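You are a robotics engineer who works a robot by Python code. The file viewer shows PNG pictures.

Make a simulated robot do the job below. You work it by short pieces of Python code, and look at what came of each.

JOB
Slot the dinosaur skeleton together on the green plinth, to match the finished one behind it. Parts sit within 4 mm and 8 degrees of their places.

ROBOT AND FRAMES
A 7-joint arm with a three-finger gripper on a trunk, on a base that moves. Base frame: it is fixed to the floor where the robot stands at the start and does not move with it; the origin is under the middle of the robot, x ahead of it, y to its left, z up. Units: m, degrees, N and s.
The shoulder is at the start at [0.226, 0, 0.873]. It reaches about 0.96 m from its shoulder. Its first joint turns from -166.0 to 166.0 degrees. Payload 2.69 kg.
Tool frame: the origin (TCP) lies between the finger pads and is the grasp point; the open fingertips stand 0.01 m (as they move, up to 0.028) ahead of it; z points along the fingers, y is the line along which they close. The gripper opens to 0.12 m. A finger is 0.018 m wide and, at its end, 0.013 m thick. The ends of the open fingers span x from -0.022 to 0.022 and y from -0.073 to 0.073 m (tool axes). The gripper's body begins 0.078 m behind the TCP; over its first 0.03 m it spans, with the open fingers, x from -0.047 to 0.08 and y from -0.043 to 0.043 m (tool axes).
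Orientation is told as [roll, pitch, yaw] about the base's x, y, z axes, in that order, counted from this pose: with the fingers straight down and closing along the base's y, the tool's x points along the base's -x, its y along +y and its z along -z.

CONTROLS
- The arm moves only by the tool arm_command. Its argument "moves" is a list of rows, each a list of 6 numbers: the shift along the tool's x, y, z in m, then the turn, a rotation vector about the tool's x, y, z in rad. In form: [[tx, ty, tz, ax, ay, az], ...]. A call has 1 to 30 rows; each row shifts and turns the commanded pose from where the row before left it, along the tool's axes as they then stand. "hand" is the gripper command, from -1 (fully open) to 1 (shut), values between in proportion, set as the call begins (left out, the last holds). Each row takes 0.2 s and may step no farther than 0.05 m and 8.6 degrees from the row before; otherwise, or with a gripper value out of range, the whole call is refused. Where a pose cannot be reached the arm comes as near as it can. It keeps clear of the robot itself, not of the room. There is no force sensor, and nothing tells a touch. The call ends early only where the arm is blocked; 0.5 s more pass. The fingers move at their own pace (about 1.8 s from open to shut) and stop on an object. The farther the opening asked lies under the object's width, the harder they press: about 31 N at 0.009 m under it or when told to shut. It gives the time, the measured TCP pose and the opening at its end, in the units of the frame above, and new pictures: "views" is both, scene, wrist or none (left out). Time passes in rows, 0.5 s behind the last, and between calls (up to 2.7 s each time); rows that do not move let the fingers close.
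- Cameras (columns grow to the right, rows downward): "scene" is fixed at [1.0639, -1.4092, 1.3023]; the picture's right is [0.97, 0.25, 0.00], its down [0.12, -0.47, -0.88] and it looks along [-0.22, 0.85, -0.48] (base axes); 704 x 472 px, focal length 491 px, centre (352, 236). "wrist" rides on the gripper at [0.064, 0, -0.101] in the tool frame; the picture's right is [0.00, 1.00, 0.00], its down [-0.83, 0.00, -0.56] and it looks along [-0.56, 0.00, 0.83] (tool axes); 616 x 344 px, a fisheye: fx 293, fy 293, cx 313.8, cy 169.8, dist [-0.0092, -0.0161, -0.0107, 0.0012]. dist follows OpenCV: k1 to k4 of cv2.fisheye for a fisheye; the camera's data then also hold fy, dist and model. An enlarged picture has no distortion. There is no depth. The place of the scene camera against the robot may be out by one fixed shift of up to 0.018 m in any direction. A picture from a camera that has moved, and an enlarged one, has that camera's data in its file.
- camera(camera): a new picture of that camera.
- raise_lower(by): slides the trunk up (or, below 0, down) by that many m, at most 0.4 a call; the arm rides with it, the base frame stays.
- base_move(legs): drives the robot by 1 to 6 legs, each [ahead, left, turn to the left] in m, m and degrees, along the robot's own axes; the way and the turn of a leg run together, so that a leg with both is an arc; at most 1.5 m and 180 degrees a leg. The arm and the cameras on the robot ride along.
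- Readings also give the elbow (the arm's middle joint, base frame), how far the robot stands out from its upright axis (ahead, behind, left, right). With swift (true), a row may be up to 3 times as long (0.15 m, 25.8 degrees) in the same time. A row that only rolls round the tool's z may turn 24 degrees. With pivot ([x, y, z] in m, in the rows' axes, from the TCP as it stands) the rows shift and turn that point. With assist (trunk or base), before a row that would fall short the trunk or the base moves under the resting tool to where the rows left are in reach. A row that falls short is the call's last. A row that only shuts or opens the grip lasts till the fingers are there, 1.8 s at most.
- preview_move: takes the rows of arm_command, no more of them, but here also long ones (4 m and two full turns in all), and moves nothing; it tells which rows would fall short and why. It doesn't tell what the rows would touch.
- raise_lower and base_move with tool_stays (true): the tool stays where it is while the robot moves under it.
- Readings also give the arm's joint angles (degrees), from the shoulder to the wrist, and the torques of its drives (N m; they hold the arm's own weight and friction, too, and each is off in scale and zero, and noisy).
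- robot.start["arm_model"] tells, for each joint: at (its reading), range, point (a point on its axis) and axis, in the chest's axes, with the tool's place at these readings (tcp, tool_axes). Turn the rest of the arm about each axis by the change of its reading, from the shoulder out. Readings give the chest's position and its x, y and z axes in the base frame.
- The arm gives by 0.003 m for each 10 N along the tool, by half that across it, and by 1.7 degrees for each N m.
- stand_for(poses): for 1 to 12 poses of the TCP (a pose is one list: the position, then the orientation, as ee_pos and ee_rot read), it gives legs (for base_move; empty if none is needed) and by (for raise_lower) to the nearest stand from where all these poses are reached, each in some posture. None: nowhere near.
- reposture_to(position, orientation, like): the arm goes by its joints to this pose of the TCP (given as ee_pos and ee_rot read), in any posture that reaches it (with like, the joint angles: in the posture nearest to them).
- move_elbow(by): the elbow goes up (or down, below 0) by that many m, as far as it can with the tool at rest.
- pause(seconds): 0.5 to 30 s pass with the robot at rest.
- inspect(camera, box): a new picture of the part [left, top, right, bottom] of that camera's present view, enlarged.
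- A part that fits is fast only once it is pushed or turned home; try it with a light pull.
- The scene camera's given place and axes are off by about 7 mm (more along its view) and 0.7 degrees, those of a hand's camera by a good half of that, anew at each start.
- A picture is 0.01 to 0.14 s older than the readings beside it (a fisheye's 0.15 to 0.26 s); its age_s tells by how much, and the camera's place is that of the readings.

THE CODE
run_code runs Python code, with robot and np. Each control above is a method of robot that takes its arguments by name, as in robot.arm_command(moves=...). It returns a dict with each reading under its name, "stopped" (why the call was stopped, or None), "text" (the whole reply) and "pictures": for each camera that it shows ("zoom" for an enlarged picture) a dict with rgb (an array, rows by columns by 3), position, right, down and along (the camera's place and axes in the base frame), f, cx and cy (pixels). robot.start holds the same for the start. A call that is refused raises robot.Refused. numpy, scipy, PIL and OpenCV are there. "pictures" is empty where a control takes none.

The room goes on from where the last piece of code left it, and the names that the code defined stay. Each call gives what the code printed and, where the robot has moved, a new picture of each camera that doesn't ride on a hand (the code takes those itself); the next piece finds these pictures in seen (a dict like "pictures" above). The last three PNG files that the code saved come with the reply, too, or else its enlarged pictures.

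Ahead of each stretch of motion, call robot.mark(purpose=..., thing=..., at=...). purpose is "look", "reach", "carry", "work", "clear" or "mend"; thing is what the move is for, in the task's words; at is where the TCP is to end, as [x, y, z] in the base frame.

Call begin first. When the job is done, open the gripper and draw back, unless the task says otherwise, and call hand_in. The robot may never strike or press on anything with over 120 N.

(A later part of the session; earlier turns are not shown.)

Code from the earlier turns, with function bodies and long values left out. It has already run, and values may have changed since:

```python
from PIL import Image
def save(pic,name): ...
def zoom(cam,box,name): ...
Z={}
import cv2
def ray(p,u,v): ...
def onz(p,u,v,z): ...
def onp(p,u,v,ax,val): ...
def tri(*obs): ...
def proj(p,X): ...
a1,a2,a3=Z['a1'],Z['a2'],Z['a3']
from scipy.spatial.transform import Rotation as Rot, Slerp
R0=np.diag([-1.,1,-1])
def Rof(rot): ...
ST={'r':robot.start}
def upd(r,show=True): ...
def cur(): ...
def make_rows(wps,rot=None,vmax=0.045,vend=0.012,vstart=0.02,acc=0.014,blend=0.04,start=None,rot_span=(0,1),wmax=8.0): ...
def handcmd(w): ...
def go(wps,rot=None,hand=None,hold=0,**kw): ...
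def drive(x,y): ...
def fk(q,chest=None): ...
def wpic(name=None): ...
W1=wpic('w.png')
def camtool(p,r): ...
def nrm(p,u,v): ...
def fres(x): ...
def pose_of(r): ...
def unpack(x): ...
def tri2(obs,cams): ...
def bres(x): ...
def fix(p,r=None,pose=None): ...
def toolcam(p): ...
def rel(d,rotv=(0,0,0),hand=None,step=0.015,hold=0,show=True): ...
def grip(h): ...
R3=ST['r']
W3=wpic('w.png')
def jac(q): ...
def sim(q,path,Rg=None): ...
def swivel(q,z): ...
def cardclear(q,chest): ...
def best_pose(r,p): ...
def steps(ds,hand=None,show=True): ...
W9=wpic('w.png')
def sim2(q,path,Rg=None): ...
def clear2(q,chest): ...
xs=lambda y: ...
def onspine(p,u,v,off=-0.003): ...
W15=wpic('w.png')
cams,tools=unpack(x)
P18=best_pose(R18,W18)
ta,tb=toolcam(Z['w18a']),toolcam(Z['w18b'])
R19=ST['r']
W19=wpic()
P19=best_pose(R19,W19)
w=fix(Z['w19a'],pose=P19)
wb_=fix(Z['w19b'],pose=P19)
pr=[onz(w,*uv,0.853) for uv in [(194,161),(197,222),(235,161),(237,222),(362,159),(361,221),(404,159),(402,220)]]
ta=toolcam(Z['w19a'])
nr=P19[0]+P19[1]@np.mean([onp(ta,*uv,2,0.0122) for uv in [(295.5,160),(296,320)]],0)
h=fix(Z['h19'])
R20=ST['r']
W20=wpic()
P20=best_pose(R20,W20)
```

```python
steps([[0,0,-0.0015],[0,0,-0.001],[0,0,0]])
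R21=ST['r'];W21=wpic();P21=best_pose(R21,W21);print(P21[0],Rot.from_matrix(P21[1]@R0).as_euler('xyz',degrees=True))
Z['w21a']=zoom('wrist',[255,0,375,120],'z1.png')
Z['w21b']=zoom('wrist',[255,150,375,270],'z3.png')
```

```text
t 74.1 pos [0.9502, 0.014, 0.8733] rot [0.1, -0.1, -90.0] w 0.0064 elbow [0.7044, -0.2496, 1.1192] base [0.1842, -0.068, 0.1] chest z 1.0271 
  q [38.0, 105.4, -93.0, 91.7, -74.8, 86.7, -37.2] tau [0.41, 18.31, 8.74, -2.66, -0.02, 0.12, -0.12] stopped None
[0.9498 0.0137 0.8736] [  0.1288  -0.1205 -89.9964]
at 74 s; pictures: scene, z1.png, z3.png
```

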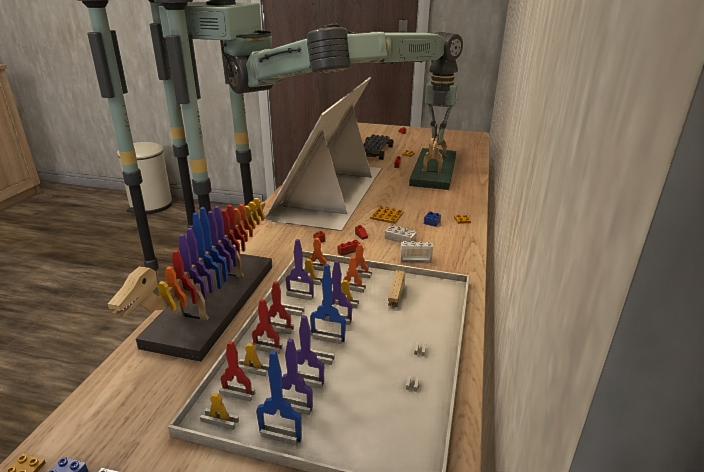

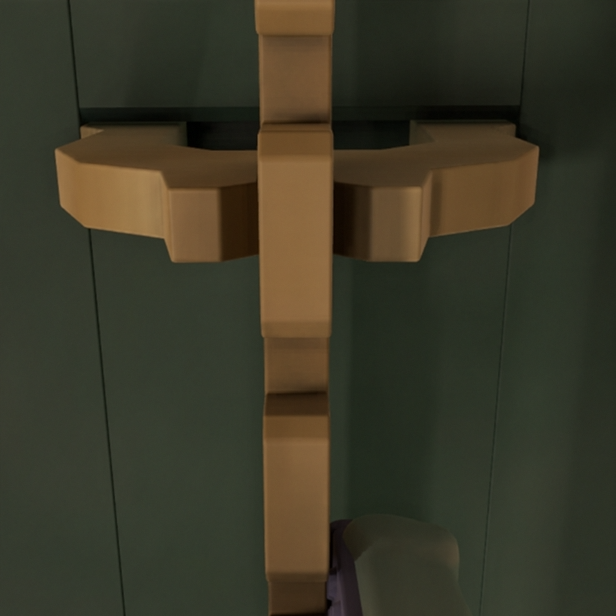

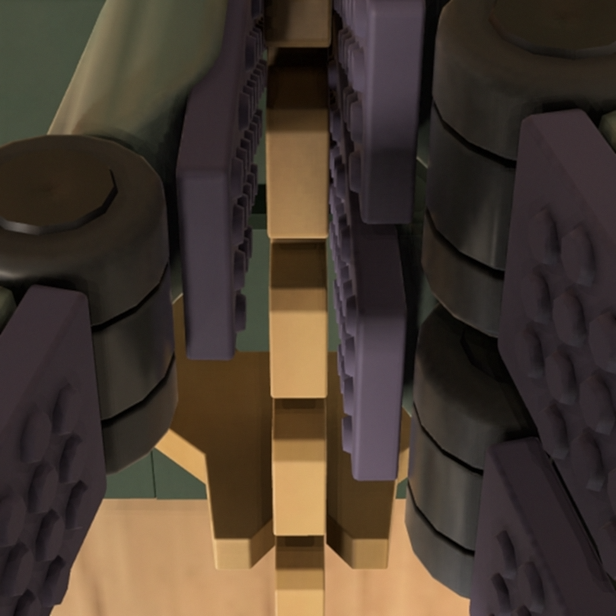

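```python
A1,A2,A3=fix(a1),fix(a2),fix(a3)
P3=best_pose(R3,W3);w3=fix(W3,pose=P3);w1=fix(W1,pose=tools[1]);w9=fix(W9,pose=tools[9]);w15=fix(W15,pose=tools[15])
def h_(u,v):return (u/2-0.25,v/2-0.25)
TOP={'Y_a':[(A1,104,239),(w3,*h_(66,290))],'R_a':[(A1,163,32),(w3,*h_(52,347)),(w15,*h_(226,442))],'Y_b':[(A1,240,40),(w3,*h_(192,279))],'R_b':[(A2,138,127),(w3,*h_(225,353)),(w15,*h_(164,297))],'R_c':[(A2,204,38),(w3,*h_(394,353)),(w15,*h_(139,209))],
'P_a':[(A3,191,48),(w3,*h_(882,431))],'Y_c':[(A3,256,165),(w3,*h_(946,275))],'O_a':[(A3,307,41),(w3,*h_(1090,308))],
'B_a':[(A1,333,71),(w9,*h_(266,190)),(w15,*h_(344,579))],'P_b':[(A1,399,22),(w3,*h_(121,559)),(w15,*h_(326,489))],'P_c':[(A2,348,208),(w3,*h_(198,587)),(w15,*h_(294,414))],'B_b':[(A3,362,196),(w9,*h_(771,173)),(w15,*h_(199,237))],'P_d':[(A3,422,174),(w3,*h_(621,652)),(w15,*h_(207,90))],
'Y_d':[(A3,470,288),(w9,*h_(906,139))],'O_b':[(A3,516,151),(w3,*h_(895,509))],'O_c':[(A3,557,77),(w3,*h_(1000,497))]}
for k,o in TOP.items(): print(k,*tri(*o))
Z['y1']=zoom('scene',[195,385,255,425],'z1.png')
Z['o1']=zoom('scene',[325,240,405,320],'z2.png')
Z['r1']=zoom('scene',[200,335,300,402],'z3.png')
```

```text
Y_a [ 0.7854 -1.0142  0.811 ] [0.0013, 0.0013]
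R_a [ 0.7863 -0.9658  0.8555] [0.001, 0.0002, 0.0009]
Y_b [ 0.7867 -0.9171  0.8122] [0.0009, 0.0009]
R_b [ 0.7871 -0.8681  0.8563] [0.0005, 0.0006, 0.0001]
R_c [ 0.7873 -0.8192  0.8559] [0.0004, 0.0007, 0.0004]
P_a [ 0.7886 -0.7217  0.8801] [0.0002, 0.0002]
Y_c [ 0.7896 -0.6743  0.813 ] [0.0005, 0.0005]
O_a [ 0.79   -0.6238  0.8305] [0.0, 0.0]
B_a [ 0.8698 -1.0165  0.9016] [0.001, 0.0013, 0.0012]
P_b [ 0.8704 -0.967   0.8796] [0.0006, 0.0003, 0.0005]
P_c [ 0.8708 -0.9177  0.8796] [0.0006, 0.0005, 0.0005]
B_b [ 0.8714 -0.8204  0.9019] [0.0005, 0.0011, 0.001]
P_d [ 0.8722 -0.7712  0.8799] [0.0008, 0.0007, 0.0011]
Y_d [ 0.8726 -0.7227  0.8115] [0.0004, 0.0004]
O_b [ 0.8738 -0.674   0.8304] [0.0004, 0.0004]
O_c [ 0.8748 -0.6253  0.8302] [0.0003, 0.0003]
at 74 s; pictures: z1.png, z2.png, z3.png
```

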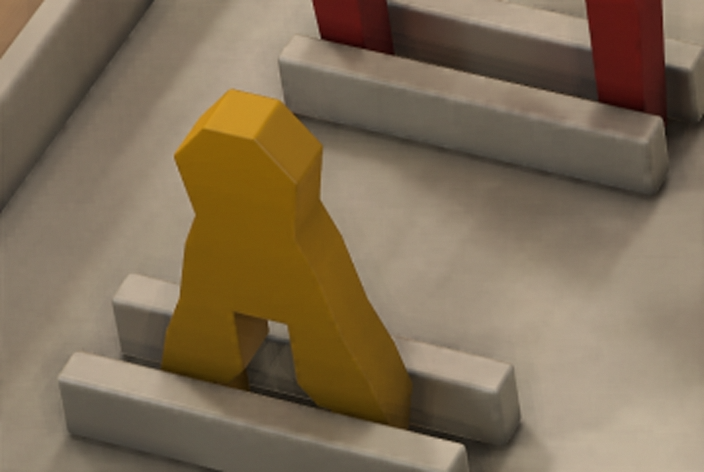

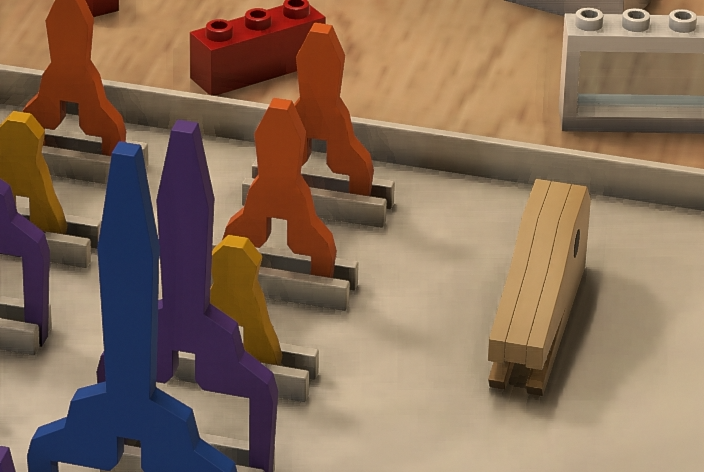

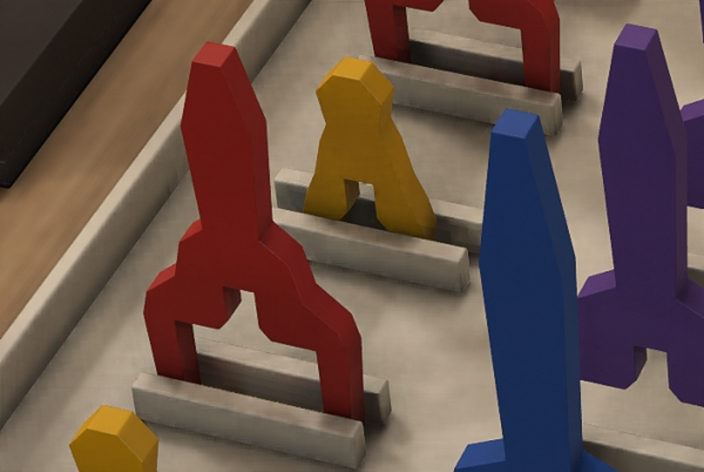

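```python
def outl(p,pts,top):
    p=fix(p);X=np.array([onp(p,*uv,1,top[1]-0.003) for uv in pts]);return np.round((X[:,[0,2]]-np.array(top)[[0,2]])*1000,1).tolist()
print('Y',outl(Z['y1'],[(203,127),(250,137),(175,157),(295,182),(195,215),(297,240),(234,312),(287,324),(237,355),(297,382),(180,302),(345,340),(167,335),(383,400)],[0.7854,-1.0145,0.8115]))
print('O',outl(Z['o1'],[(271,109),(290,110),(256,137),(298,141),(259,181),(294,185),(270,217),(287,219),(271,235),(288,237),(265,247),(293,251),(227,233),(327,246),(312,258),(326,275)],[0.8738,-0.674,0.8303]))
print('R',outl(Z['r1'],[(192,62),(221,67),(181,122),(248,133),(201,220),(255,232),(223,286),(254,292),(225,313),(259,322),(219,330),(270,342),(145,312),(350,355),(317,351),(352,415)],[0.7863,-0.966,0.856]))
print('P',outl(Z['r1'],[(615,44),(643,48),(598,140),(667,151),(617,270),(673,282),(634,345),(666,351),(634,375),(667,383),(626,389),(673,401)],[0.8704,-0.967,0.880]))
print('B',outl(a1,[(321,77),(341,79),(311,150),(355,157),(323,252),(357,260),(339,297),(356,300),(339,311),(356,314),(330,322),(363,328),(264,305),(435,332),(437,430),(297,268),(392,283)],[0.8698,-1.016,0.902]))
print('P leg',outl(a3,[(276,300),(278,395),(259,303)],[0.7886,-0.721,0.880]))
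```

```text
Y [[-5.0, -0.1], [0.6, -0.0], [-9.2, -5.7], [5.2, -5.5], [-8.0, -14.1], [4.2, -14.5], [-5.3, -28.3], [1.2, -28.3], [-5.9, -35.2], [1.1, -37.4], [-11.9, -28.7], [8.1, -28.7], [-14.4, -34.5], [11.6, -37.1]]
O [[-2.1, -0.0], [3.9, 0.6], [-6.8, -10.8], [6.5, -10.0], [-5.8, -26.5], [5.4, -26.1], [-2.2, -39.2], [3.2, -39.0], [-1.9, -45.8], [3.6, -45.6], [-3.8, -50.6], [5.3, -50.5], [-16.1, -47.5], [16.1, -46.7], [11.4, -52.1], [16.0, -57.6]]
R [[-4.5, 0.1], [1.4, 0.2], [-8.8, -15.4], [5.1, -14.9], [-7.7, -39.6], [3.6, -39.9], [-5.1, -55.9], [1.5, -55.8], [-5.5, -63.1], [1.6, -63.6], [-7.4, -68.1], [3.4, -68.4], [-23.2, -67.4], [20.4, -67.4], [13.4, -68.2], [19.1, -83.7]]
P [[-3.1, 0.3], [2.1, 0.6], [-7.8, -22.9], [5.4, -22.4], [-6.1, -53.8], [4.9, -54.0], [-3.8, -72.0], [2.5, -71.9], [-4.2, -79.8], [2.3, -80.1], [-6.1, -83.9], [3.3, -84.4]]
B [[-2.1, 0.3], [4.1, 1.0], [-7.6, -29.0], [6.3, -28.3], [-7.1, -70.3], [4.0, -70.6], [-3.2, -88.4], [2.4, -88.0], [-3.7, -94.6], [2.0, -94.2], [-7.1, -100.4], [3.9, -99.8], [-29.2, -99.4], [27.8, -94.5], [26.3, -139.0], [-16.4, -79.6], [14.8, -77.2]]
P leg [[23.8, -82.3], [23.2, -117.5], [18.3, -84.4]]
at 74 s; pictures: none, as the robot has not moved
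```

```python
RIB={'Y':dict(top=0.812,H=0.050,web=0.0283,dep=0.012,leg=0.0145),'O':dict(top=0.8303,H=0.068,web=0.0392,dep=0.014,leg=0.016),'R':dict(top=0.856,H=0.094,web=0.056,dep=0.016,leg=0.0215),
'P':dict(top=0.880,H=0.118,web=0.072,dep=0.016,leg=0.025),'B':dict(top=0.902,H=0.140,web=0.0883,dep=0.016,leg=0.0285)}
TRAY={}
for i,k in enumerate(['Y_a','R_a','Y_b','R_b','R_c',None,'P_a','Y_c','O_a']):
    if k:TRAY[k]=np.array([0.7856+0.00053*i,-1.015+0.049*i])
for i,k in enumerate(['B_a','P_b','P_c',None,'B_b','P_d','Y_d','O_b','O_c']):
    if k:TRAY[k]=np.array([0.8696+0.00056*i,-1.016+0.049*i])
NB=dict(zip(range(1,17),[0.8545,0.8545,0.854,0.8538,0.8535,0.8532,0.8528,0.8523,0.8517,0.851,0.8503,0.8494,0.8486,0.8474,0.8466,0.8454]))
NY=lambda i:0.0647+(i-9.5)*0.0222
SX=0.949;TIP=0.0277;OFF=0.0055
def pick_pose(k):
    c=RIB[k[0]];return np.array([TRAY[k][0]+OFF,TRAY[k][1],c['top']-c['dep']+TIP])
def now():
    r=ST['r'];W=wpic();return best_pose(r,W),W
robot.mark(purpose='clear',thing='spine',at=[0.92,-0.218,0.98])
grip(0.62)
p0=np.array([0.9498,0.0137,0.872])
rows=make_rows([p0+[0,0,0.035]],vmax=0.02,vstart=0.012,vend=0.02,start=(p0,cur()[1]))
rows+=make_rows([[0.9498,0.0137,0.975],[0.92,-0.218,0.98]],rot=[0,0,-0.6],start=(p0+[0,0,0.035],cur()[1]),blend=0.05,wmax=8.5,vstart=0.025,vend=0.012)
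print(len(rows),robot.preview_move(moves=rows)['text'])
upd(robot.arm_command(moves=rows))
Z['h22']=zoom('scene',[375,105,492,183],'z2.png')
```

```text
t 74.9 pos [0.9503, 0.0146, 0.8704] rot [0.1, -0.1, -90.0] w 0.0228 elbow [0.7044, -0.2496, 1.1192] base [0.1842, -0.068, 0.1] chest z 1.0269 
  q [38.0, 105.3, -93.1, 91.8, -74.9, 86.5, -37.1] tau [0.75, 19.55, 10.24, -3.0, -0.06, 0.12, -0.15] stopped None
15 every row is in reach
t 78.4 pos [0.9202, -0.2173, 0.9782] rot [0.1, 0.1, -0.4] w 0.0228 elbow [0.5971, -0.357, 1.1284] base [0.1842, -0.068, 0.1] chest z 1.0265 
  q [62.9, 105.4, -77.8, 88.5, -74.4, 102.1, -150.7] tau [-0.11, 20.05, 9.83, -3.05, -0.16, 0.2, -0.16] stopped None
at 78 s; pictures: scene, z2.png
```

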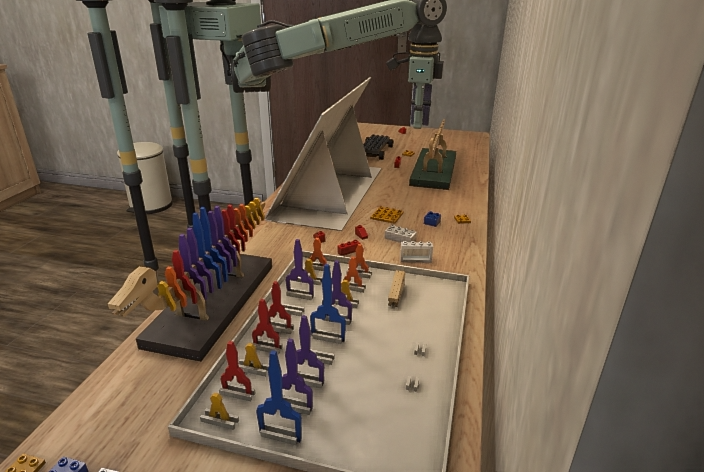

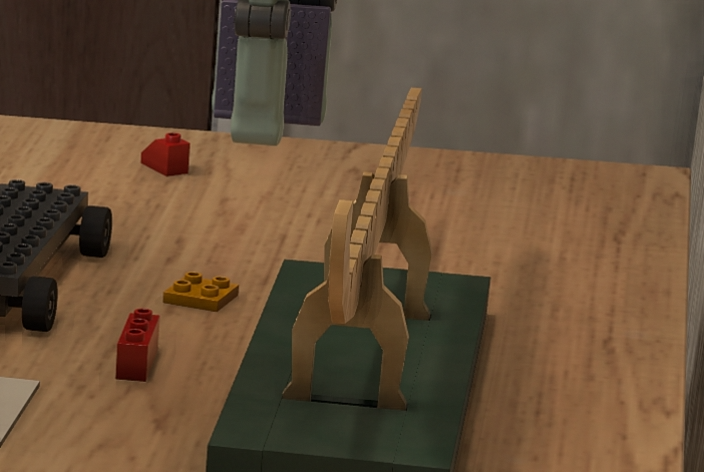

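```python
def modelclear(q,chest):
    p=fk(q,chest)[0];top=np.array([[0.644,y,z_] for y,z_ in [(-0.95,0.93),(-0.83,0.93),(-0.785,0.945),(-0.76,0.945),(-0.72,0.927),(-0.65,0.89)]])
    seg=lambda a_,b_:min(np.linalg.norm(top-(a_+(b_-a_)*t),axis=1).min() for t in np.linspace(0,1,40))
    return np.round([seg(p[1],p[3]),seg(p[3],p[5])],3)
def approach(k,yrel=-0.15,bx=0.187):
    g=pick_pose(k);robot.mark(purpose='reach',thing=NAMES[k[0]]+' rib',at=g.round(4).tolist())
    drive(bx,g[1]-yrel)
    P,_=now()
    zv=max(0.945,g[2]+0.05)
    wps=[[g[0],g[1],min(zv,P[0][2]-0.01)+0.012],g]
    ch=np.array(ST['r']['chest position']);qs=sim2(ST['r']['joint angles'],[np.array(w)-ch for w in wps]);mc=modelclear(qs[-1],ch);print('model clearance',mc,qs[-1])
    assert mc.min()>0.085
    go(wps,rot=[0,0,-0.65],hand=0.62,blend=0.025,vmax=0.035,vend=0.006,acc=0.01,vstart=0.015,start=P,hold=1)
NAMES={'Y':'yellow','O':'orange','R':'red','P':'purple','B':'blue'}
approach('Y_d')
PG,WG=now();print(PG[0],pick_pose('Y_d'))
Z['g1']=zoom('wrist',[265,70,365,200],'z1.png')
Z['g1s']=zoom('scene',[290,245,407,323],'z2.png')
```

```text
t 82.6 pos [0.9236, -0.7165, 0.9789] rot [0.1, 0.1, -0.4] w 0.0228 elbow [0.6, -0.8588, 1.1312] base [0.1845, -0.5709, 0.1] chest z 1.0262 
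  q [62.9, 105.4, -77.8, 88.5, -74.4, 102.1, -150.6] tau [0.19, 19.55, 9.94, -2.5, -0.01, 0.11, -0.12] stopped None
model clearance [0.159 0.127] [  71.0111   94.3393  -87.9194  105.1677  -85.1075   90.7923 -145.271 ]
t 84.6 pos [0.8783, -0.7222, 0.8266] rot [0.0, 0.2, -0.4] w 0.0228 elbow [0.5596, -0.8931, 1.0562] base [0.1845, -0.5706, 0.1] chest z 1.0256 
  q [71.3, 94.2, -87.9, 105.2, -85.3, 90.9, -145.5] tau [0.96, 17.74, 10.36, -1.19, -0.1, 0.05, -0.15] stopped None
[ 0.8783 -0.7218  0.8266] [ 0.8785 -0.722   0.8277]
at 85 s; pictures: scene, z1.png, z2.png
```

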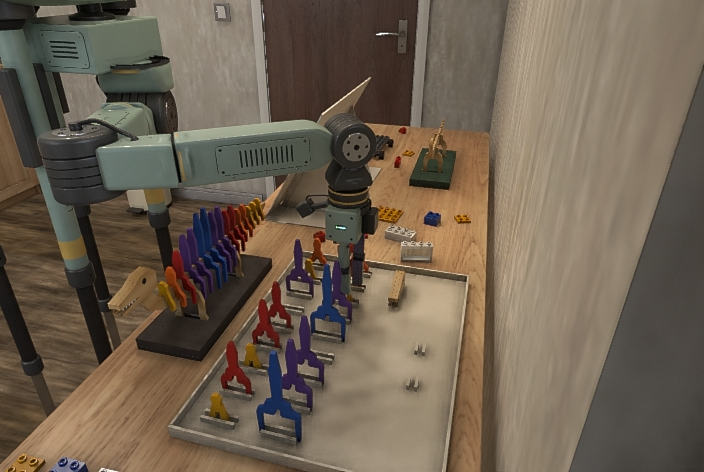

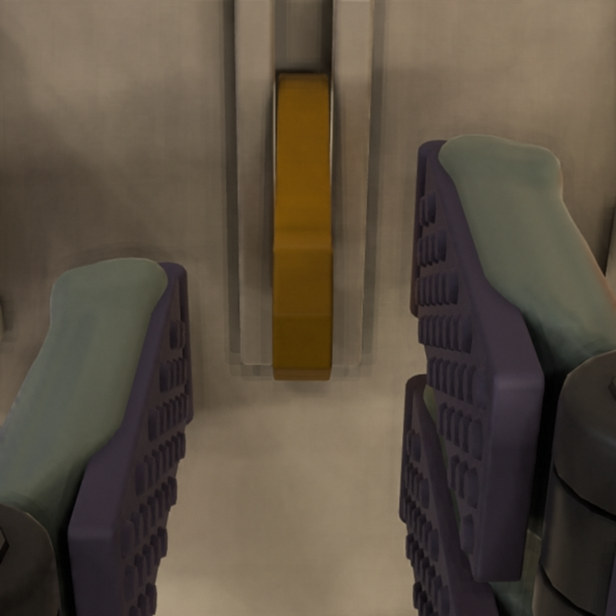

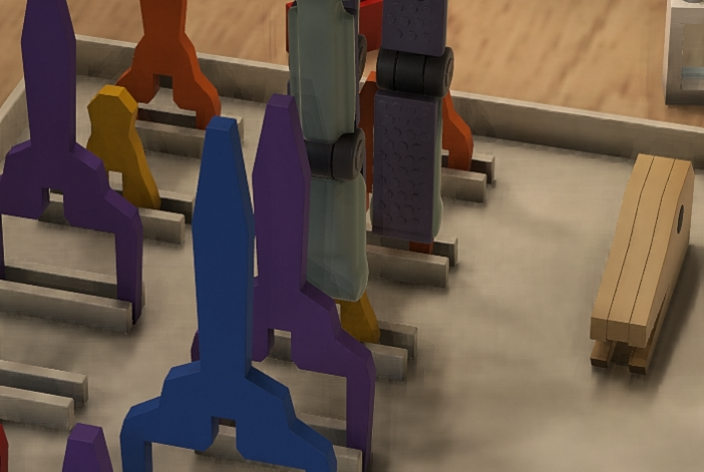

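```python
HUE={'Y':(14,30,190),'O':(5,17,190),'R':(-8,7,170),'P':(128,152,120),'B':(98,120,150)}
def ribmask(p,col):
    hsv=cv2.cvtColor(cv2.GaussianBlur(np.asarray(p['rgb']).astype(np.uint8),(0,0),0.8),cv2.COLOR_RGB2HSV).astype(int)
    lo,hi,sm=HUE[col];h=hsv[...,0]
    if lo<0:h=np.where(h>90,h-180,h)
    return (h>=lo)&(h<=hi)&(hsv[...,1]>=sm)&(hsv[...,2]>20)
def ribmeas(p,col):
    "edge-on rib in a wrist zoom: near leg tip, far top corner, in the tool frame"
    M=ribmask(p,col).astype(np.uint8);M=cv2.morphologyEx(M,cv2.MORPH_OPEN,np.ones((5,5),np.uint8))
    tc=toolcam(p);c=RIB[col];zt_=TIP-c['dep']
    seed=proj(tc,[OFF+0.012,0,zt_+0.03])[0]
    n,lab,st,ce=cv2.connectedComponentsWithStats(M)
    ys_,xs_=np.nonzero(M);j=np.argmin((xs_-seed[0])**2+(ys_-seed[1])**2);M=lab==lab[ys_[j],xs_[j]]
    rows=np.nonzero(M.sum(1)>18)[0];v0,v1=rows[0],rows[-1]
    def mid(v):
        u=[(np.nonzero(M[k])[0][[0,-1]]) for k in range(v-4,v+5)];return np.mean(u,0)
    a_,b_=mid(v0+10),mid(v1-10)
    tipn=onp(tc,a_.mean(),v0-0.5,2,zt_+c['H']);topf=onp(tc,b_.mean(),v1+0.5,2,zt_)
    return dict(tip=tipn,top=topf,v=(v0,v1),u=(a_,b_))
print(ribmeas(Z['g1'],'Y'))
tc=toolcam(Z['g1']);print([onp(tc,303,v,2,0.0150) for v in (317,370,379)])
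print(onp(tc,303,378,2,0.0206))
grip(1)
Z['g2']=zoom('wrist',[265,70,365,200],'z1.png');print(ribmeas(Z['g2'],'Y'))
Z['g2s']=zoom('scene',[290,245,407,323],'z2.png')
```

```text
{'tip': array([0.0173, 0.    , 0.0657]), 'top': array([0.0033, 0.0002, 0.0157]), 'v': (np.int64(79), np.int64(370)), 'u': (array([278.5556, 327.4444]), array([273., 330.]))}
[array([0.0095, 0.0003, 0.015 ]), array([0.0037, 0.0003, 0.015 ]), array([0.0027, 0.0003, 0.015 ])]
[-0.0003  0.0003  0.0206]
t 85.5 pos [0.8782, -0.7222, 0.8266] rot [0.1, 0.1, -0.6] w 0.0058 elbow [0.5596, -0.8931, 1.0562] base [0.1845, -0.5706, 0.1] chest z 1.0256 
  q [71.4, 94.2, -87.9, 105.3, -85.3, 90.9, -145.2] tau [0.25, 18.26, 10.65, -1.34, -0.04, 0.11, -0.17] stopped None
{'tip': array([ 0.0159, -0.0004,  0.0657]), 'top': array([0.0009, 0.0002, 0.0157]), 'v': (np.int64(90), np.int64(391)), 'u': (array([275., 324.]), array([276.1111, 327.2222]))}
at 86 s; pictures: scene, z1.png, z2.png
```

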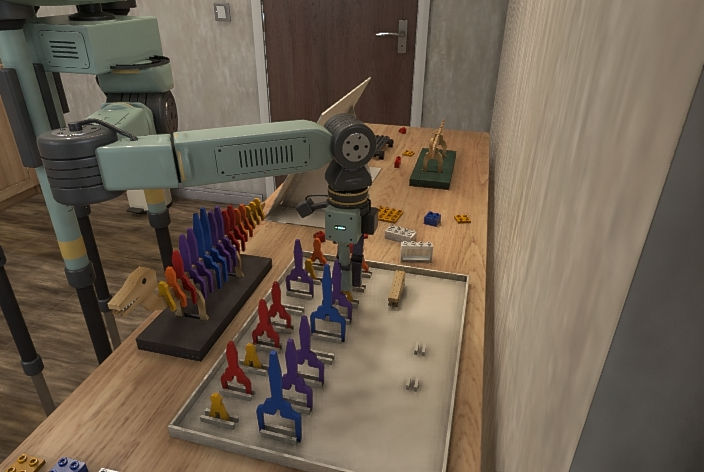

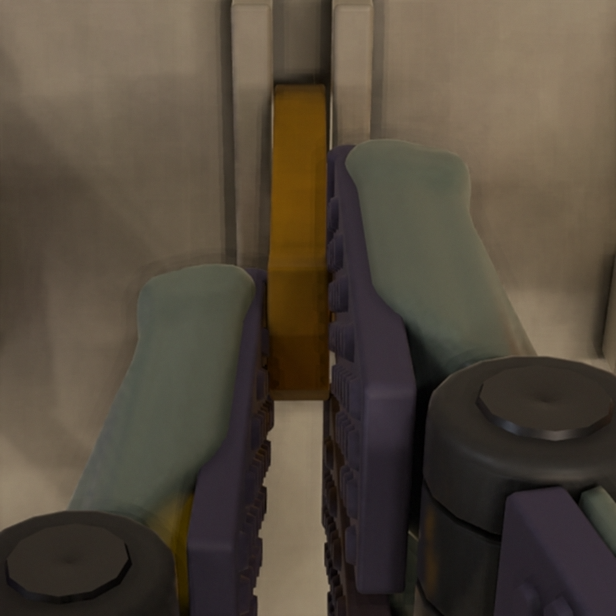

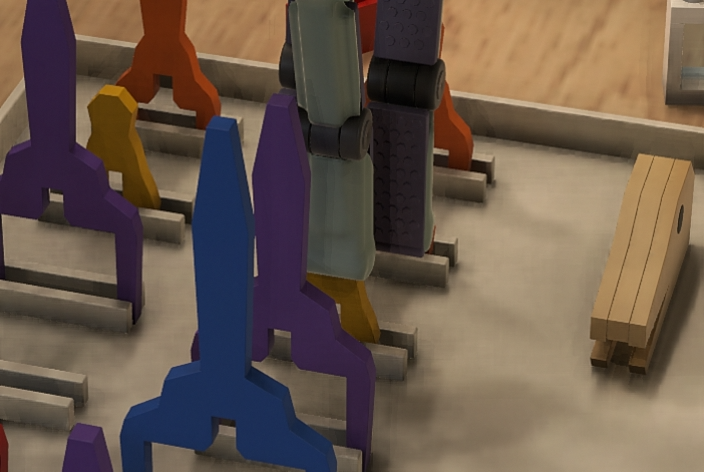

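```python
def seat_z(k,i):c=RIB[k[0]];return NB[i]+c['web']-c['dep']+TIP
def carry_z(k):c=RIB[k[0]];return 0.922+c['H']-c['dep']+TIP
def predict(k,i,yr):
    r=ST['r'];ch=np.array(r['chest position']);by=r['robot x, y, heading'][1];p=np.array(r['ee_pos'])
    path=[[p[0],p[1],carry_z(k)],[SX+OFF,by+yr,carry_z(k)],[SX+OFF,by+yr,seat_z(k,i)-0.002]]
    qs=sim2(r['joint angles'],[np.array(w)-ch for w in path]);c2=ch+[0,NY(i)-yr-by,0]
    return clear2(qs[-1],c2),fk(qs[-1],c2)[0][3],qs[-1]
for yr in (-0.05,0.0,0.08,0.2): print(yr,predict('Y_d',16,yr))
```

```text
-0.05 (array([0.121, 0.121, 0.1  ]), array([0.6569, 0.0054, 1.0926]), array([  52.165 ,  100.3261,  -85.9104,   91.3033,  -79.4684,   93.7672, -139.3549]))
0.0 (array([0.107, 0.107, 0.087]), array([ 0.6773, -0.0222,  1.0973]), array([  47.2983,  101.1675,  -86.6087,   91.9591,  -78.6182,   92.9157, -133.9269]))
0.08 (array([0.091, 0.091, 0.081]), array([ 0.7098, -0.0569,  1.1041]), array([  38.3025,  102.4021,  -88.0406,   90.6982,  -77.4834,   91.7227, -126.4119]))
0.2 (array([0.083, 0.084, 0.084]), array([ 0.749 , -0.0887,  1.1093]), array([  22.5741,  103.5252,  -90.7538,   83.3521,  -76.3999,   90.7713, -118.4278]))
at 86 s; pictures: none, as the robot has not moved
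```

```python
def carry(k,i,yr=0.03,hover=0.026):
    robot.mark(purpose='carry',thing=NAMES[k[0]]+' rib',at=[SX+OFF,round(NY(i),4),round(seat_z(k,i),4)])
    P,_=now();bx,by,_h=ST['r']['robot x, y, heading'];zc=carry_z(k)
    go([[P[0][0],P[0][1],zc],[SX+OFF+bx-0.187,by+yr,zc]],rot=[0,0,0],blend=0.04,vmax=0.045,vstart=0.008,acc=0.012,vend=0.015,start=P)
    assert 0.004<ST['r']['grip_width']<0.008
    drive(0.187,NY(i)-yr)
    P,_=now();tgt=np.array([SX+OFF-0.001,NY(i),seat_z(k,i)+hover])
    ch=np.array(ST['r']['chest position']);qs=sim2(ST['r']['joint angles'],[tgt-[0,0,hover+0.002]-ch]);cl=clear2(qs[-1],ch);print('card clearance',cl)
    assert cl[1]>0.088 and cl[2]>0.07
    go([tgt+[0,0,0.025],tgt],rot=[0,0,0.1],blend=0.015,vmax=0.03,vend=0.005,acc=0.008,vstart=0.012,start=P,hold=2)
carry('Y_d',16,hover=0.032)
PH,WH=now();print(PH[0],Rot.from_matrix(PH[1]@R0).as_euler('xyz',degrees=True))
Z['p1']=zoom('wrist',[215,50,375,210],'z1.png')
Z['p1s']=zoom('scene',[385,85,502,163],'z2.png')
```

```text
t 88.2 pos [0.9525, -0.5392, 0.9885] rot [-0.3, -0.1, -0.2] w 0.0058 elbow [0.6843, -0.7697, 1.1425] base [0.1845, -0.5706, 0.1] chest z 1.0256 
  q [42.8, 108.5, -80.1, 85.9, -72.2, 100.7, -133.4] tau [0.72, 19.01, 10.06, -2.87, -0.09, 0.04, -0.18] stopped None
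t 94.5 pos [0.9562, 0.2009, 0.9871] rot [-0.2, -0.2, -0.5] w 0.0058 elbow [0.6892, -0.0286, 1.1458] base [0.1916, 0.1777, -0.0] chest z 1.0254 
  q [42.8, 108.5, -80.1, 86.0, -72.2, 100.7, -133.3] tau [0.13, 19.14, 9.92, -3.42, 0.02, 0.19, -0.21] stopped None
card clearance [0.096 0.096 0.08 ]
t 95.9 pos [0.9532, 0.2104, 0.9218] rot [0.2, 0.0, 0.1] w 0.0058 elbow [0.6933, -0.0367, 1.1133] base [0.1916, 0.1779, -0.0] chest z 1.0255 
  q [43.4, 103.6, -84.0, 91.3, -76.1, 95.4, -131.0] tau [0.59, 19.97, 10.54, -2.4, -0.09, 0.15, -0.13] stopped None
[0.9531 0.2103 0.922 ] [ 0.208  -0.0697  0.1056]
at 96 s; pictures: scene, z1.png, z2.png
```

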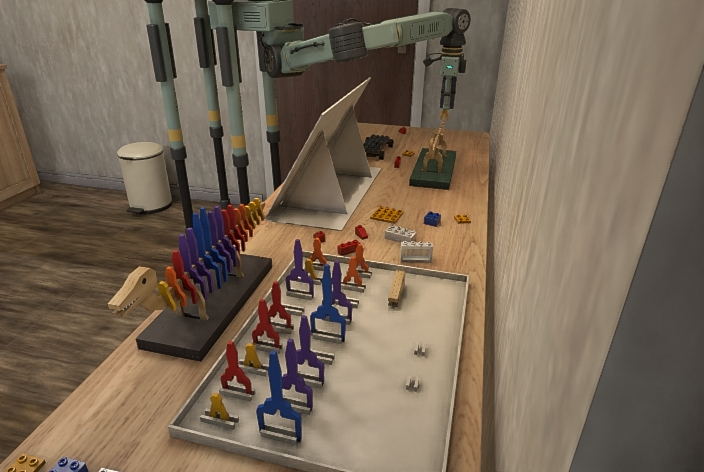

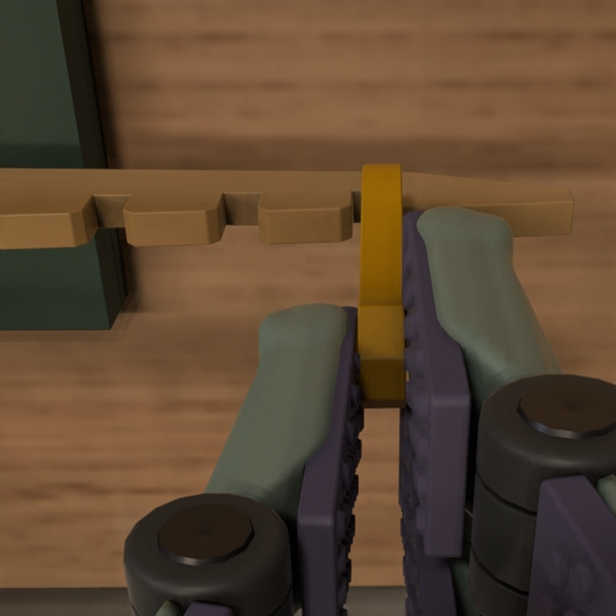

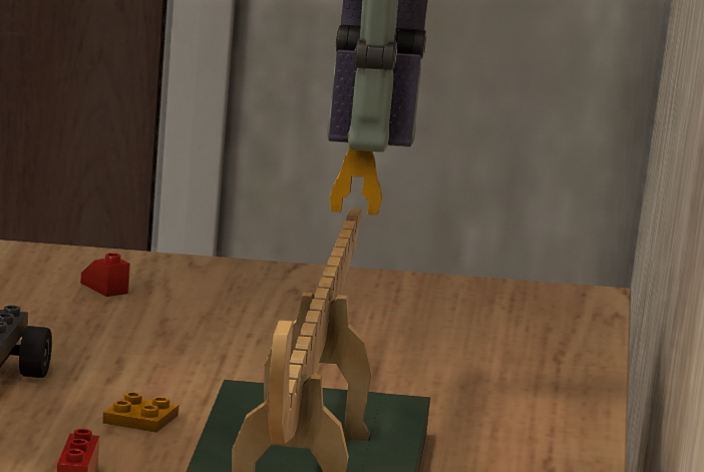

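```python
from scipy.ndimage import map_coordinates,gaussian_filter
def spine_edges(i,js):
    E=[]
    for j in js:
        if j<1 or j>16:continue
        y=NY(j);zb=NB[j]
        for s_ in(-1,1):
            E.append(([SX-0.003,y+s_*0.0032,zb+0.0008],[SX-0.003,y+s_*0.0032,zb+0.0065],'y'))
            E.append(([SX-0.002,y+s_*0.0032,zb+0.0073],[SX+0.0025,y+s_*0.0032,zb+0.0073],'y'))
        E.append(([SX-0.003,y-0.0025,zb],[SX-0.003,y+0.0025,zb],'x'))
        E.append(([SX+0.003,y-0.0025,zb],[SX+0.003,y+0.0025,zb],'x'))
        if j<16:
            for s_ in(-1,1):E.append(([SX+s_*0.003,y+0.006,NB[j]*0.75+NB[j+1]*0.25+0.0093],[SX+s_*0.003,y+0.016,NB[j]*0.25+NB[j+1]*0.75+0.0093],'x'))
    return E
def fit_spine(p,pose,i,js,name=None):
    w=fix(p,pose=pose);im=np.asarray(p['rgb']).astype(float)
    gx=np.sqrt((gaussian_filter(im,(1.2,1.2,0),order=(0,1,0))**2).sum(2));gy=np.sqrt((gaussian_filter(im,(1.2,1.2,0),order=(1,0,0))**2).sum(2))
    E=spine_edges(i,js);t=np.linspace(0,1,8)[:,None]
    Py=np.concatenate([np.array(a_)+(np.array(b_)-a_)*t for a_,b_,k in E if k=='y']);Px=np.concatenate([np.array(a_)+(np.array(b_)-a_)*t for a_,b_,k in E if k=='x'])
    def sc(d):
        u=proj(w,Py+d);v=proj(w,Px+d)
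        return np.sqrt(map_coordinates(gx,u.T[::-1],order=1)).mean()+np.sqrt(map_coordinates(gy,v.T[::-1],order=1)).mean()
    best=max(((sc(np.array([dx,dy,0])),dx,dy) for dx in np.arange(-0.004,0.0041,0.0002) for dy in np.arange(-0.005,0.0051,0.0002)))
    d=np.array([best[1],best[2],0])
    best=max(((sc(d+[dx,dy,0]),dx,dy) for dx in np.arange(-0.0003,0.00031,0.00005) for dy in np.arange(-0.0003,0.00031,0.00005)));d=d+[best[1],best[2],0]
    img=np.asarray(p['rgb']).astype(np.uint8).copy()
    for a_,b_,k in E:
        q=proj(w,np.array([a_,b_])+d);cv2.line(img,tuple(np.round(q[0]*8).astype(int).tolist()),tuple(np.round(q[1]*8).astype(int).tolist()),(0,255,255),1,cv2.LINE_AA,3)
    return d,best[0],img,w
d,scv,img,w=fit_spine(Z['p1'],PH,16,[13,14,15]);print(d,scv)
Image.fromarray(img).save('z1.png')
rm=ribmeas(Z['p1'],'Y');print(rm)
for k in('tip','top'):print(k,PH[0]+PH[1]@rm[k])
print([onp(w,*uv,0,SX-0.003+d[0]) for uv in [(92,195),(131,195),(222,194),(260,194),(351,192),(305,210)]])
hs=fix(Z['p1s']);print('scene rib',[onp(hs,*uv,1,PH[0][1]-0.003) for uv in [(352,176),(364,177),(331,211),(379,214),(341,212),(369,213)]],'fingertip',onp(hs,368,151,1,PH[0][1]-0.010))
print('scene tail',[onp(hs,*uv,1,yy) for uv,yy in [((355,209),0.243),((351,222),0.213)]])
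```

```text
[-0.0013 -0.0013  0.    ] 4.399633490422197
{'tip': array([ 0.0165, -0.0005,  0.0657]), 'top': array([ 0.0074, -0.0004,  0.0157]), 'v': (np.int64(165), np.int64(355)), 'u': (array([362., 401.]), array([355.    , 403.7778]))}
tip [0.9367 0.21   0.8563]
top [0.9457 0.21   0.9063]
[array([0.9446, 0.16  , 0.8483]), array([0.9446, 0.1667, 0.8481]), array([0.9446, 0.1823, 0.8474]), array([0.9446, 0.1889, 0.8473]), array([0.9446, 0.2047, 0.846 ]), array([0.9446, 0.1973, 0.8553])]
scene rib [array([0.9466, 0.2073, 0.8749]), array([0.953 , 0.2073, 0.8749]), array([0.9371, 0.2073, 0.8552]), array([0.9629, 0.2073, 0.8555]), array([0.9425, 0.2073, 0.855 ]), array([0.9575, 0.2073, 0.8556])] fingertip [0.9543 0.2003 0.8906]
scene tail [array([0.9473, 0.243 , 0.8477]), array([0.9479, 0.213 , 0.8485])]
at 96 s; pictures: z1.png
```

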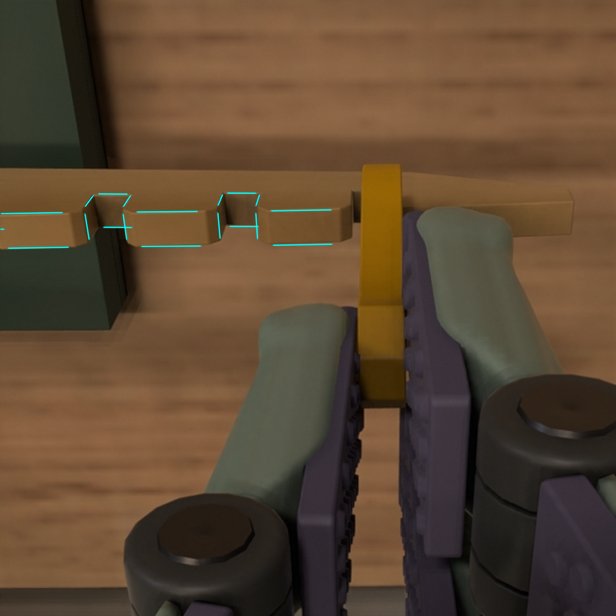

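```python
RIB['Y'].update(H=0.048,leg=0.0129)
def insert(dx,dy,dz):
    ds=[[dx*0.6,dy*0.6,-0.003],[dx*0.4,dy*0.4,-0.003]];rest=dz-0.006-0.002
    n=int(np.ceil(rest/0.005));ds+=[[0,0,-rest/n]]*n+[[0,0,-0.002],[0,0,0],[0,0,0]]
    return steps(ds)
insert(-0.002,-0.002,0.032)
PI,WI=now();print(PI[0])
Z['p2']=zoom('wrist',[215,50,375,210],'z1.png')
Z['p2s']=zoom('scene',[385,85,502,163],'z2.png')
d,scv,img,w=fit_spine(Z['p2'],PI,16,[13,14,15]);print(d,scv,ribmeas(Z['p2'],'Y'))
```

```text
t 98.0 pos [0.9517, 0.2077, 0.8892] rot [0.2, 0.0, 0.1] w 0.0058 elbow [0.6926, -0.0419, 1.0991] base [0.1916, 0.1779, -0.0] chest z 1.0255 
  q [44.2, 101.3, -86.2, 93.4, -78.4, 92.9, -130.4] tau [-0.03, 19.59, 10.41, -2.1, -0.11, 0.09, -0.13] stopped None
[0.9514 0.2075 0.8897]
[-0.0017 -0.0018  0.    ] 3.742963395165255 {'tip': array([ 0.0171, -0.0006,  0.0637]), 'top': array([ 0.0074, -0.0004,  0.0157]), 'v': (np.int64(165), np.int64(355)), 'u': (array([362.    , 400.3333]), array([355., 404.]))}
at 98 s; pictures: scene, z1.png, z2.png
```

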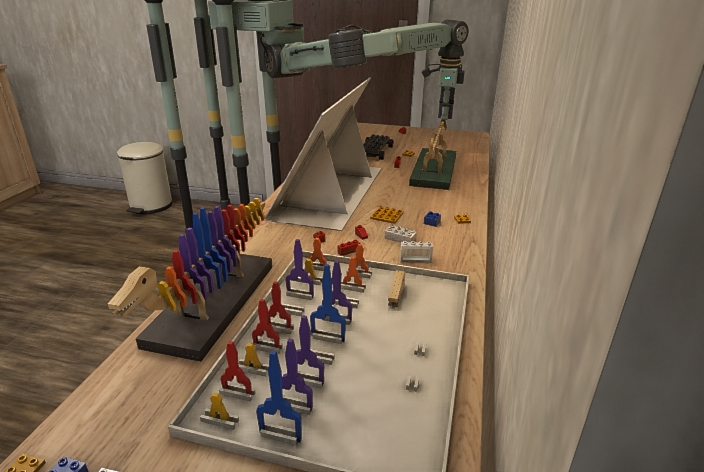

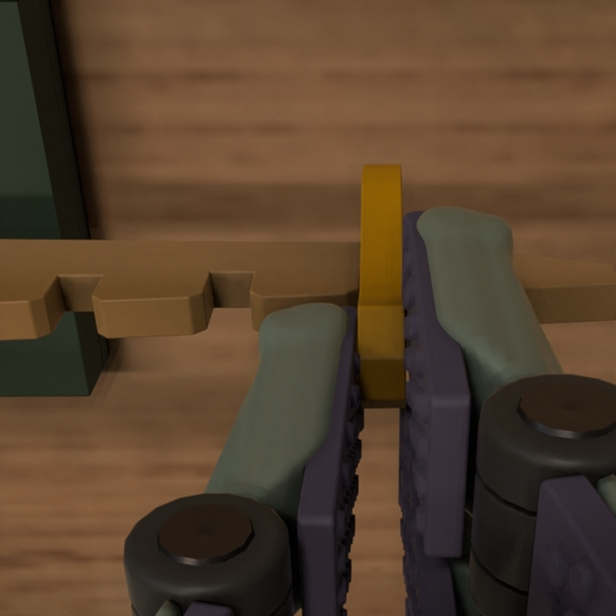

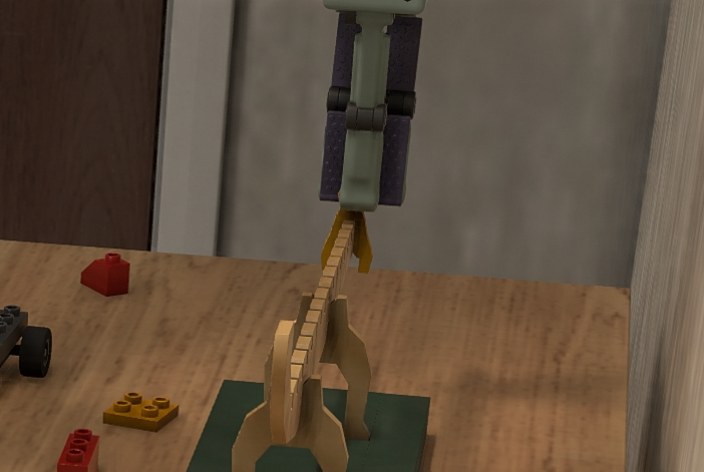

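```python
def leave(k,wopen=0.0105,zt=0.98,yrel=-0.15):
    P,_=now();by=ST['r']['robot x, y, heading'][1];p=P[0]
    robot.mark(purpose='clear',thing=NAMES[k[0]]+' rib',at=[0.92,round(by+yrel,3),zt])
    z1=max(zt,p[2]+0.05)
    rows=[[0]*6]+make_rows([[p[0],p[1],z1+0.005],[0.92,by+yrel,z1]],rot=[0,0,-0.5],blend=min(0.04,z1+0.005-p[2]-0.028),vmax=0.045,vstart=0.006,acc=0.012,vend=0.015,start=P)
    upd(robot.arm_command(moves=rows,hand=handcmd(wopen)))
leave('Y_d',wopen=0.016)
Z['c1']=zoom('scene',[385,85,502,163],'z1.png')
Z['c2']=zoom('wrist',[480,20,616,200],'z2.png')
```

```text
t 100.7 pos [0.9208, 0.0288, 0.9822] rot [0.0, 0.0, -0.4] w 0.0162 elbow [0.5994, -0.1164, 1.1288] base [0.1916, 0.1779, -0.0] chest z 1.0255 
  q [63.3, 105.1, -76.7, 90.1, -74.5, 102.9, -149.6] tau [0.09, 19.54, 9.93, -2.56, -0.12, 0.15, -0.1] stopped None
at 101 s; pictures: scene, z1.png, z2.png
```

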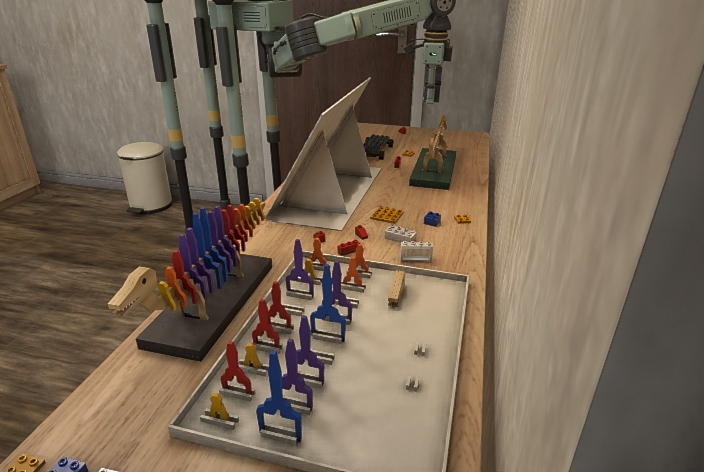

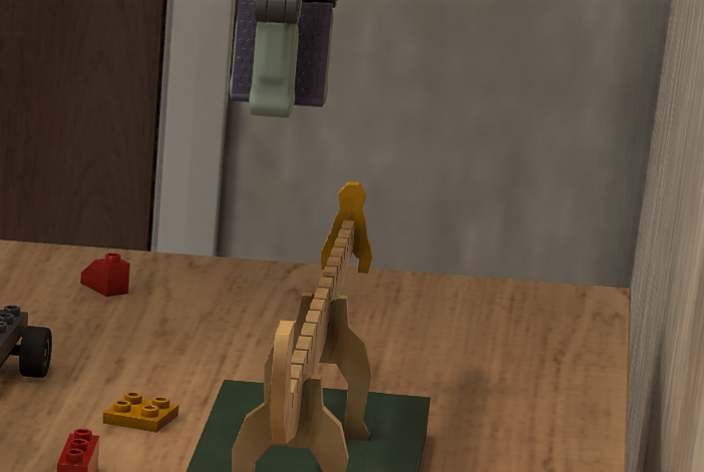

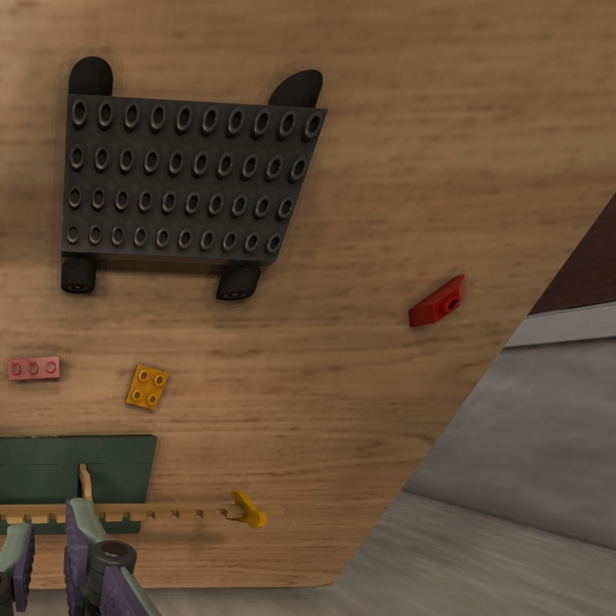

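```python
hs=fix(Z['c1']);print(onp(hs,353,184,1,0.205),onp(hs,348,223,1,0.197))
def at_pick(k):
    global PG
    PG,WG=now();Z['g']=zoom('wrist',[265,40,365,215],'z1.png');rm=ribmeas(Z['g'],k[0]);print(PG[0]-pick_pose(k),rm);return rm
approach('Y_c');rm=at_pick('Y_c')
```

```text
[0.9477 0.205  0.8713] [0.9475 0.197  0.8521]
t 106.6 pos [0.9142, -0.6682, 0.982] rot [-0.3, 0.1, -0.3] w 0.0162 elbow [0.5943, -0.8154, 1.1271] base [0.1851, -0.5187, -0.1] chest z 1.0261 
  q [63.2, 105.1, -76.8, 89.9, -74.6, 102.9, -149.5] tau [0.65, 19.56, 9.89, -2.55, -0.12, 0.15, -0.12] stopped None
model clearance [0.193 0.11 ] [  82.0183   93.0195  -85.8393  121.0789  -85.3057   92.1412 -140.4313]
t 108.9 pos [0.7957, -0.6719, 0.8263] rot [-0.2, 0.2, -0.8] w 0.0228 elbow [0.4946, -0.8715, 1.0466] base [0.1851, -0.5188, -0.1] chest z 1.0261 
  q [81.7, 92.7, -85.8, 120.9, -85.6, 92.4, -139.9] tau [0.83, 15.39, 9.74, -1.35, -0.16, 0.04, -0.11] stopped None
[ 0.0008 -0.0001 -0.0012] {'tip': array([0.0192, 0.0004, 0.0637]), 'top': array([0.0041, 0.0003, 0.0157]), 'v': (np.int64(168), np.int64(381)), 'u': (array([286., 326.]), array([283.    , 324.1111]))}
at 109 s; pictures: scene, z1.png
```

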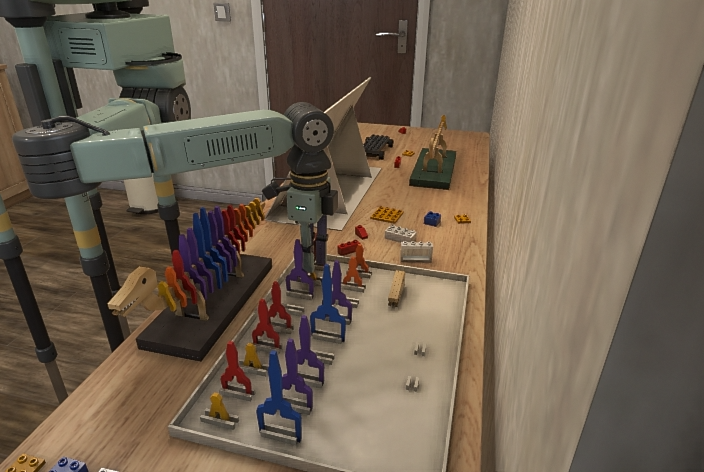

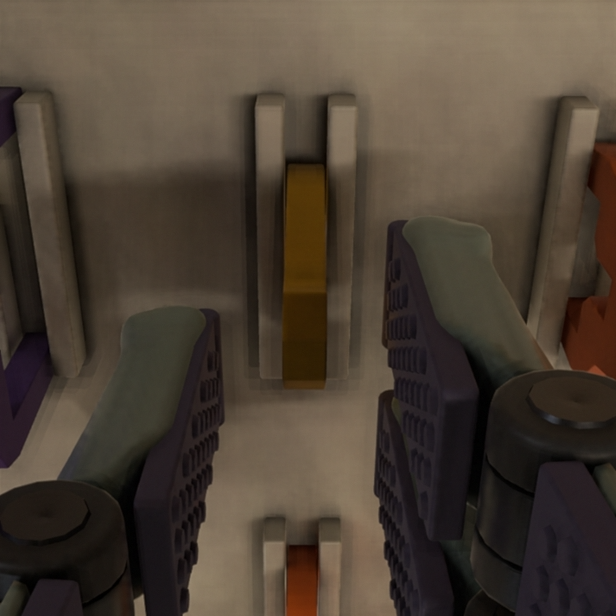

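```python
DS=np.array([-0.0014,-0.0014,0])
BOX=[215,20,375,210]
def carry(k,i,yr=0.03,hover=0.026):
    global PH
    c=RIB[k[0]]
    robot.mark(purpose='carry',thing=NAMES[k[0]]+' rib',at=[SX+OFF,round(NY(i),4),round(seat_z(k,i),4)])
    P,_=now();bx,by,_h=ST['r']['robot x, y, heading'];zc=carry_z(k)
    go([[P[0][0],P[0][1],zc],[SX+OFF+bx-0.187,by+yr,zc]],rot=[0,0,0],blend=0.04,vmax=0.045,vstart=0.008,acc=0.012,vend=0.015,start=P)
    assert 0.004<ST['r']['grip_width']<0.008
    drive(0.187,NY(i)-yr)
    P,_=now();Z['ih']=robot.inspect(camera='wrist',box=BOX)['pictures']['zoom'];rm=ribmeas(Z['ih'],k[0]);print('in hand',rm)
    ox=rm['tip'][0]-c['leg'];oy=rm['tip'][1]
    assert abs(ox-OFF)<0.004 and abs(oy)<0.003
    tgt=np.array([SX+DS[0]+ox,NY(i)+DS[1]-oy,seat_z(k,i)+hover])
    ch=np.array(ST['r']['chest position']);qs=sim2(ST['r']['joint angles'],[tgt-[0,0,hover+0.002]-ch]);cl=clear2(qs[-1],ch);print('card clearance',cl)
    assert cl[1]>0.088 and cl[2]>0.07
    go([tgt+[0,0,min(0.04,zc-tgt[2]-0.015)],tgt],rot=[0,0,0.1],blend=0.015,vmax=0.03,vend=0.005,acc=0.008,vstart=0.012,start=P,hold=2)
def measure(k,i,js,show=True):
    global PH
    c=RIB[k[0]];PH,_=now();p=robot.inspect(camera='wrist',box=BOX)['pictures']['zoom'];Z['p']=p
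    d,scv,img,w=fit_spine(p,PH,i,js);rm=ribmeas(p,k[0])
    tip=PH[0]+PH[1]@rm['tip'];top=PH[0]+PH[1]@rm['top']
    f=c['web']/c['H'];ry=top[1]*(1-f)+tip[1]*f;rx=tip[0]+c['leg']
    dx=SX+d[0]-rx;dy=NY(i)+d[1]-ry;dz=PH[0][2]-seat_z(k,i)
    q=proj(w,[tip,top])
    for u in q:cv2.circle(img,(int(round(u[0])),int(round(u[1]))),3,(0,255,0),1)
    Image.fromarray(img).save('z1.png')
    print('spine fit',d,round(scv,2),'rib',rm['tip'],rm['top'],'rot',Rot.from_matrix(PH[1]@R0).as_euler('xyz',degrees=True));print('=> dx,dy,dz',np.round([dx,dy,dz],4))
    Z['ps']=zoom('scene',[385,85,502,163],'z2.png')
    return dx,dy,dz
grip(1);carry('Y_c',15,hover=0.03);M_=measure('Y_c',15,[12,13,14])
```

```text
t 109.8 pos [0.7957, -0.6719, 0.8263] rot [-0.2, 0.2, -0.8] w 0.0061 elbow [0.4927, -0.8738, 1.0434] base [0.1851, -0.5188, -0.1] chest z 1.0261 
  q [81.7, 92.7, -85.8, 120.9, -85.6, 92.4, -139.9] tau [0.5, 15.86, 9.72, -1.46, -0.05, 0.13, -0.13] stopped None
t 112.6 pos [0.9513, -0.4868, 0.9885] rot [0.3, 0.0, 0.2] w 0.0061 elbow [0.6837, -0.7218, 1.147] base [0.1851, -0.5188, -0.1] chest z 1.0235 
  q [41.7, 108.8, -80.5, 85.0, -71.5, 100.4, -133.6] tau [1.02, 19.64, 10.11, -2.88, -0.14, 0.04, -0.14] stopped None
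t 118.4 pos [0.9502, 0.1946, 0.9884] rot [0.2, 0.0, 0.6] w 0.0061 elbow [0.6884, -0.039, 1.1451] base [0.1815, 0.1542, 0.3] chest z 1.0249 
  q [41.8, 108.8, -80.5, 85.1, -71.5, 100.3, -133.6] tau [0.33, 19.35, 9.78, -3.36, 0.03, 0.13, -0.18] stopped None
in hand {'tip': array([ 0.019 , -0.0005,  0.0637]), 'top': array([ 0.0027, -0.0002,  0.0157]), 'v': (np.int64(239), np.int64(431)), 'u': (array([355.1111, 387.    ]), array([352.4444, 389.    ]))}
card clearance [0.101 0.101 0.08 ]
t 119.9 pos [0.954, 0.1873, 0.9207] rot [0.4, 0.0, 0.1] w 0.0061 elbow [0.688, -0.0565, 1.1117] base [0.1815, 0.1544, 0.3] chest z 1.0249 
  q [43.5, 103.7, -84.6, 89.3, -76.0, 95.2, -132.7] tau [0.77, 20.04, 10.37, -3.03, -0.02, 0.18, -0.11] stopped None
spine fit [-0.0006 -0.0018  0.    ] 5.52 rib [ 0.019  -0.0005  0.0637] [ 0.0027 -0.0002  0.0157] rot [0.3676 0.0131 0.19  ]
=> dx,dy,dz [ 0.0002 -0.0017  0.0302]
at 120 s; pictures: scene, z1.png, z2.png
```

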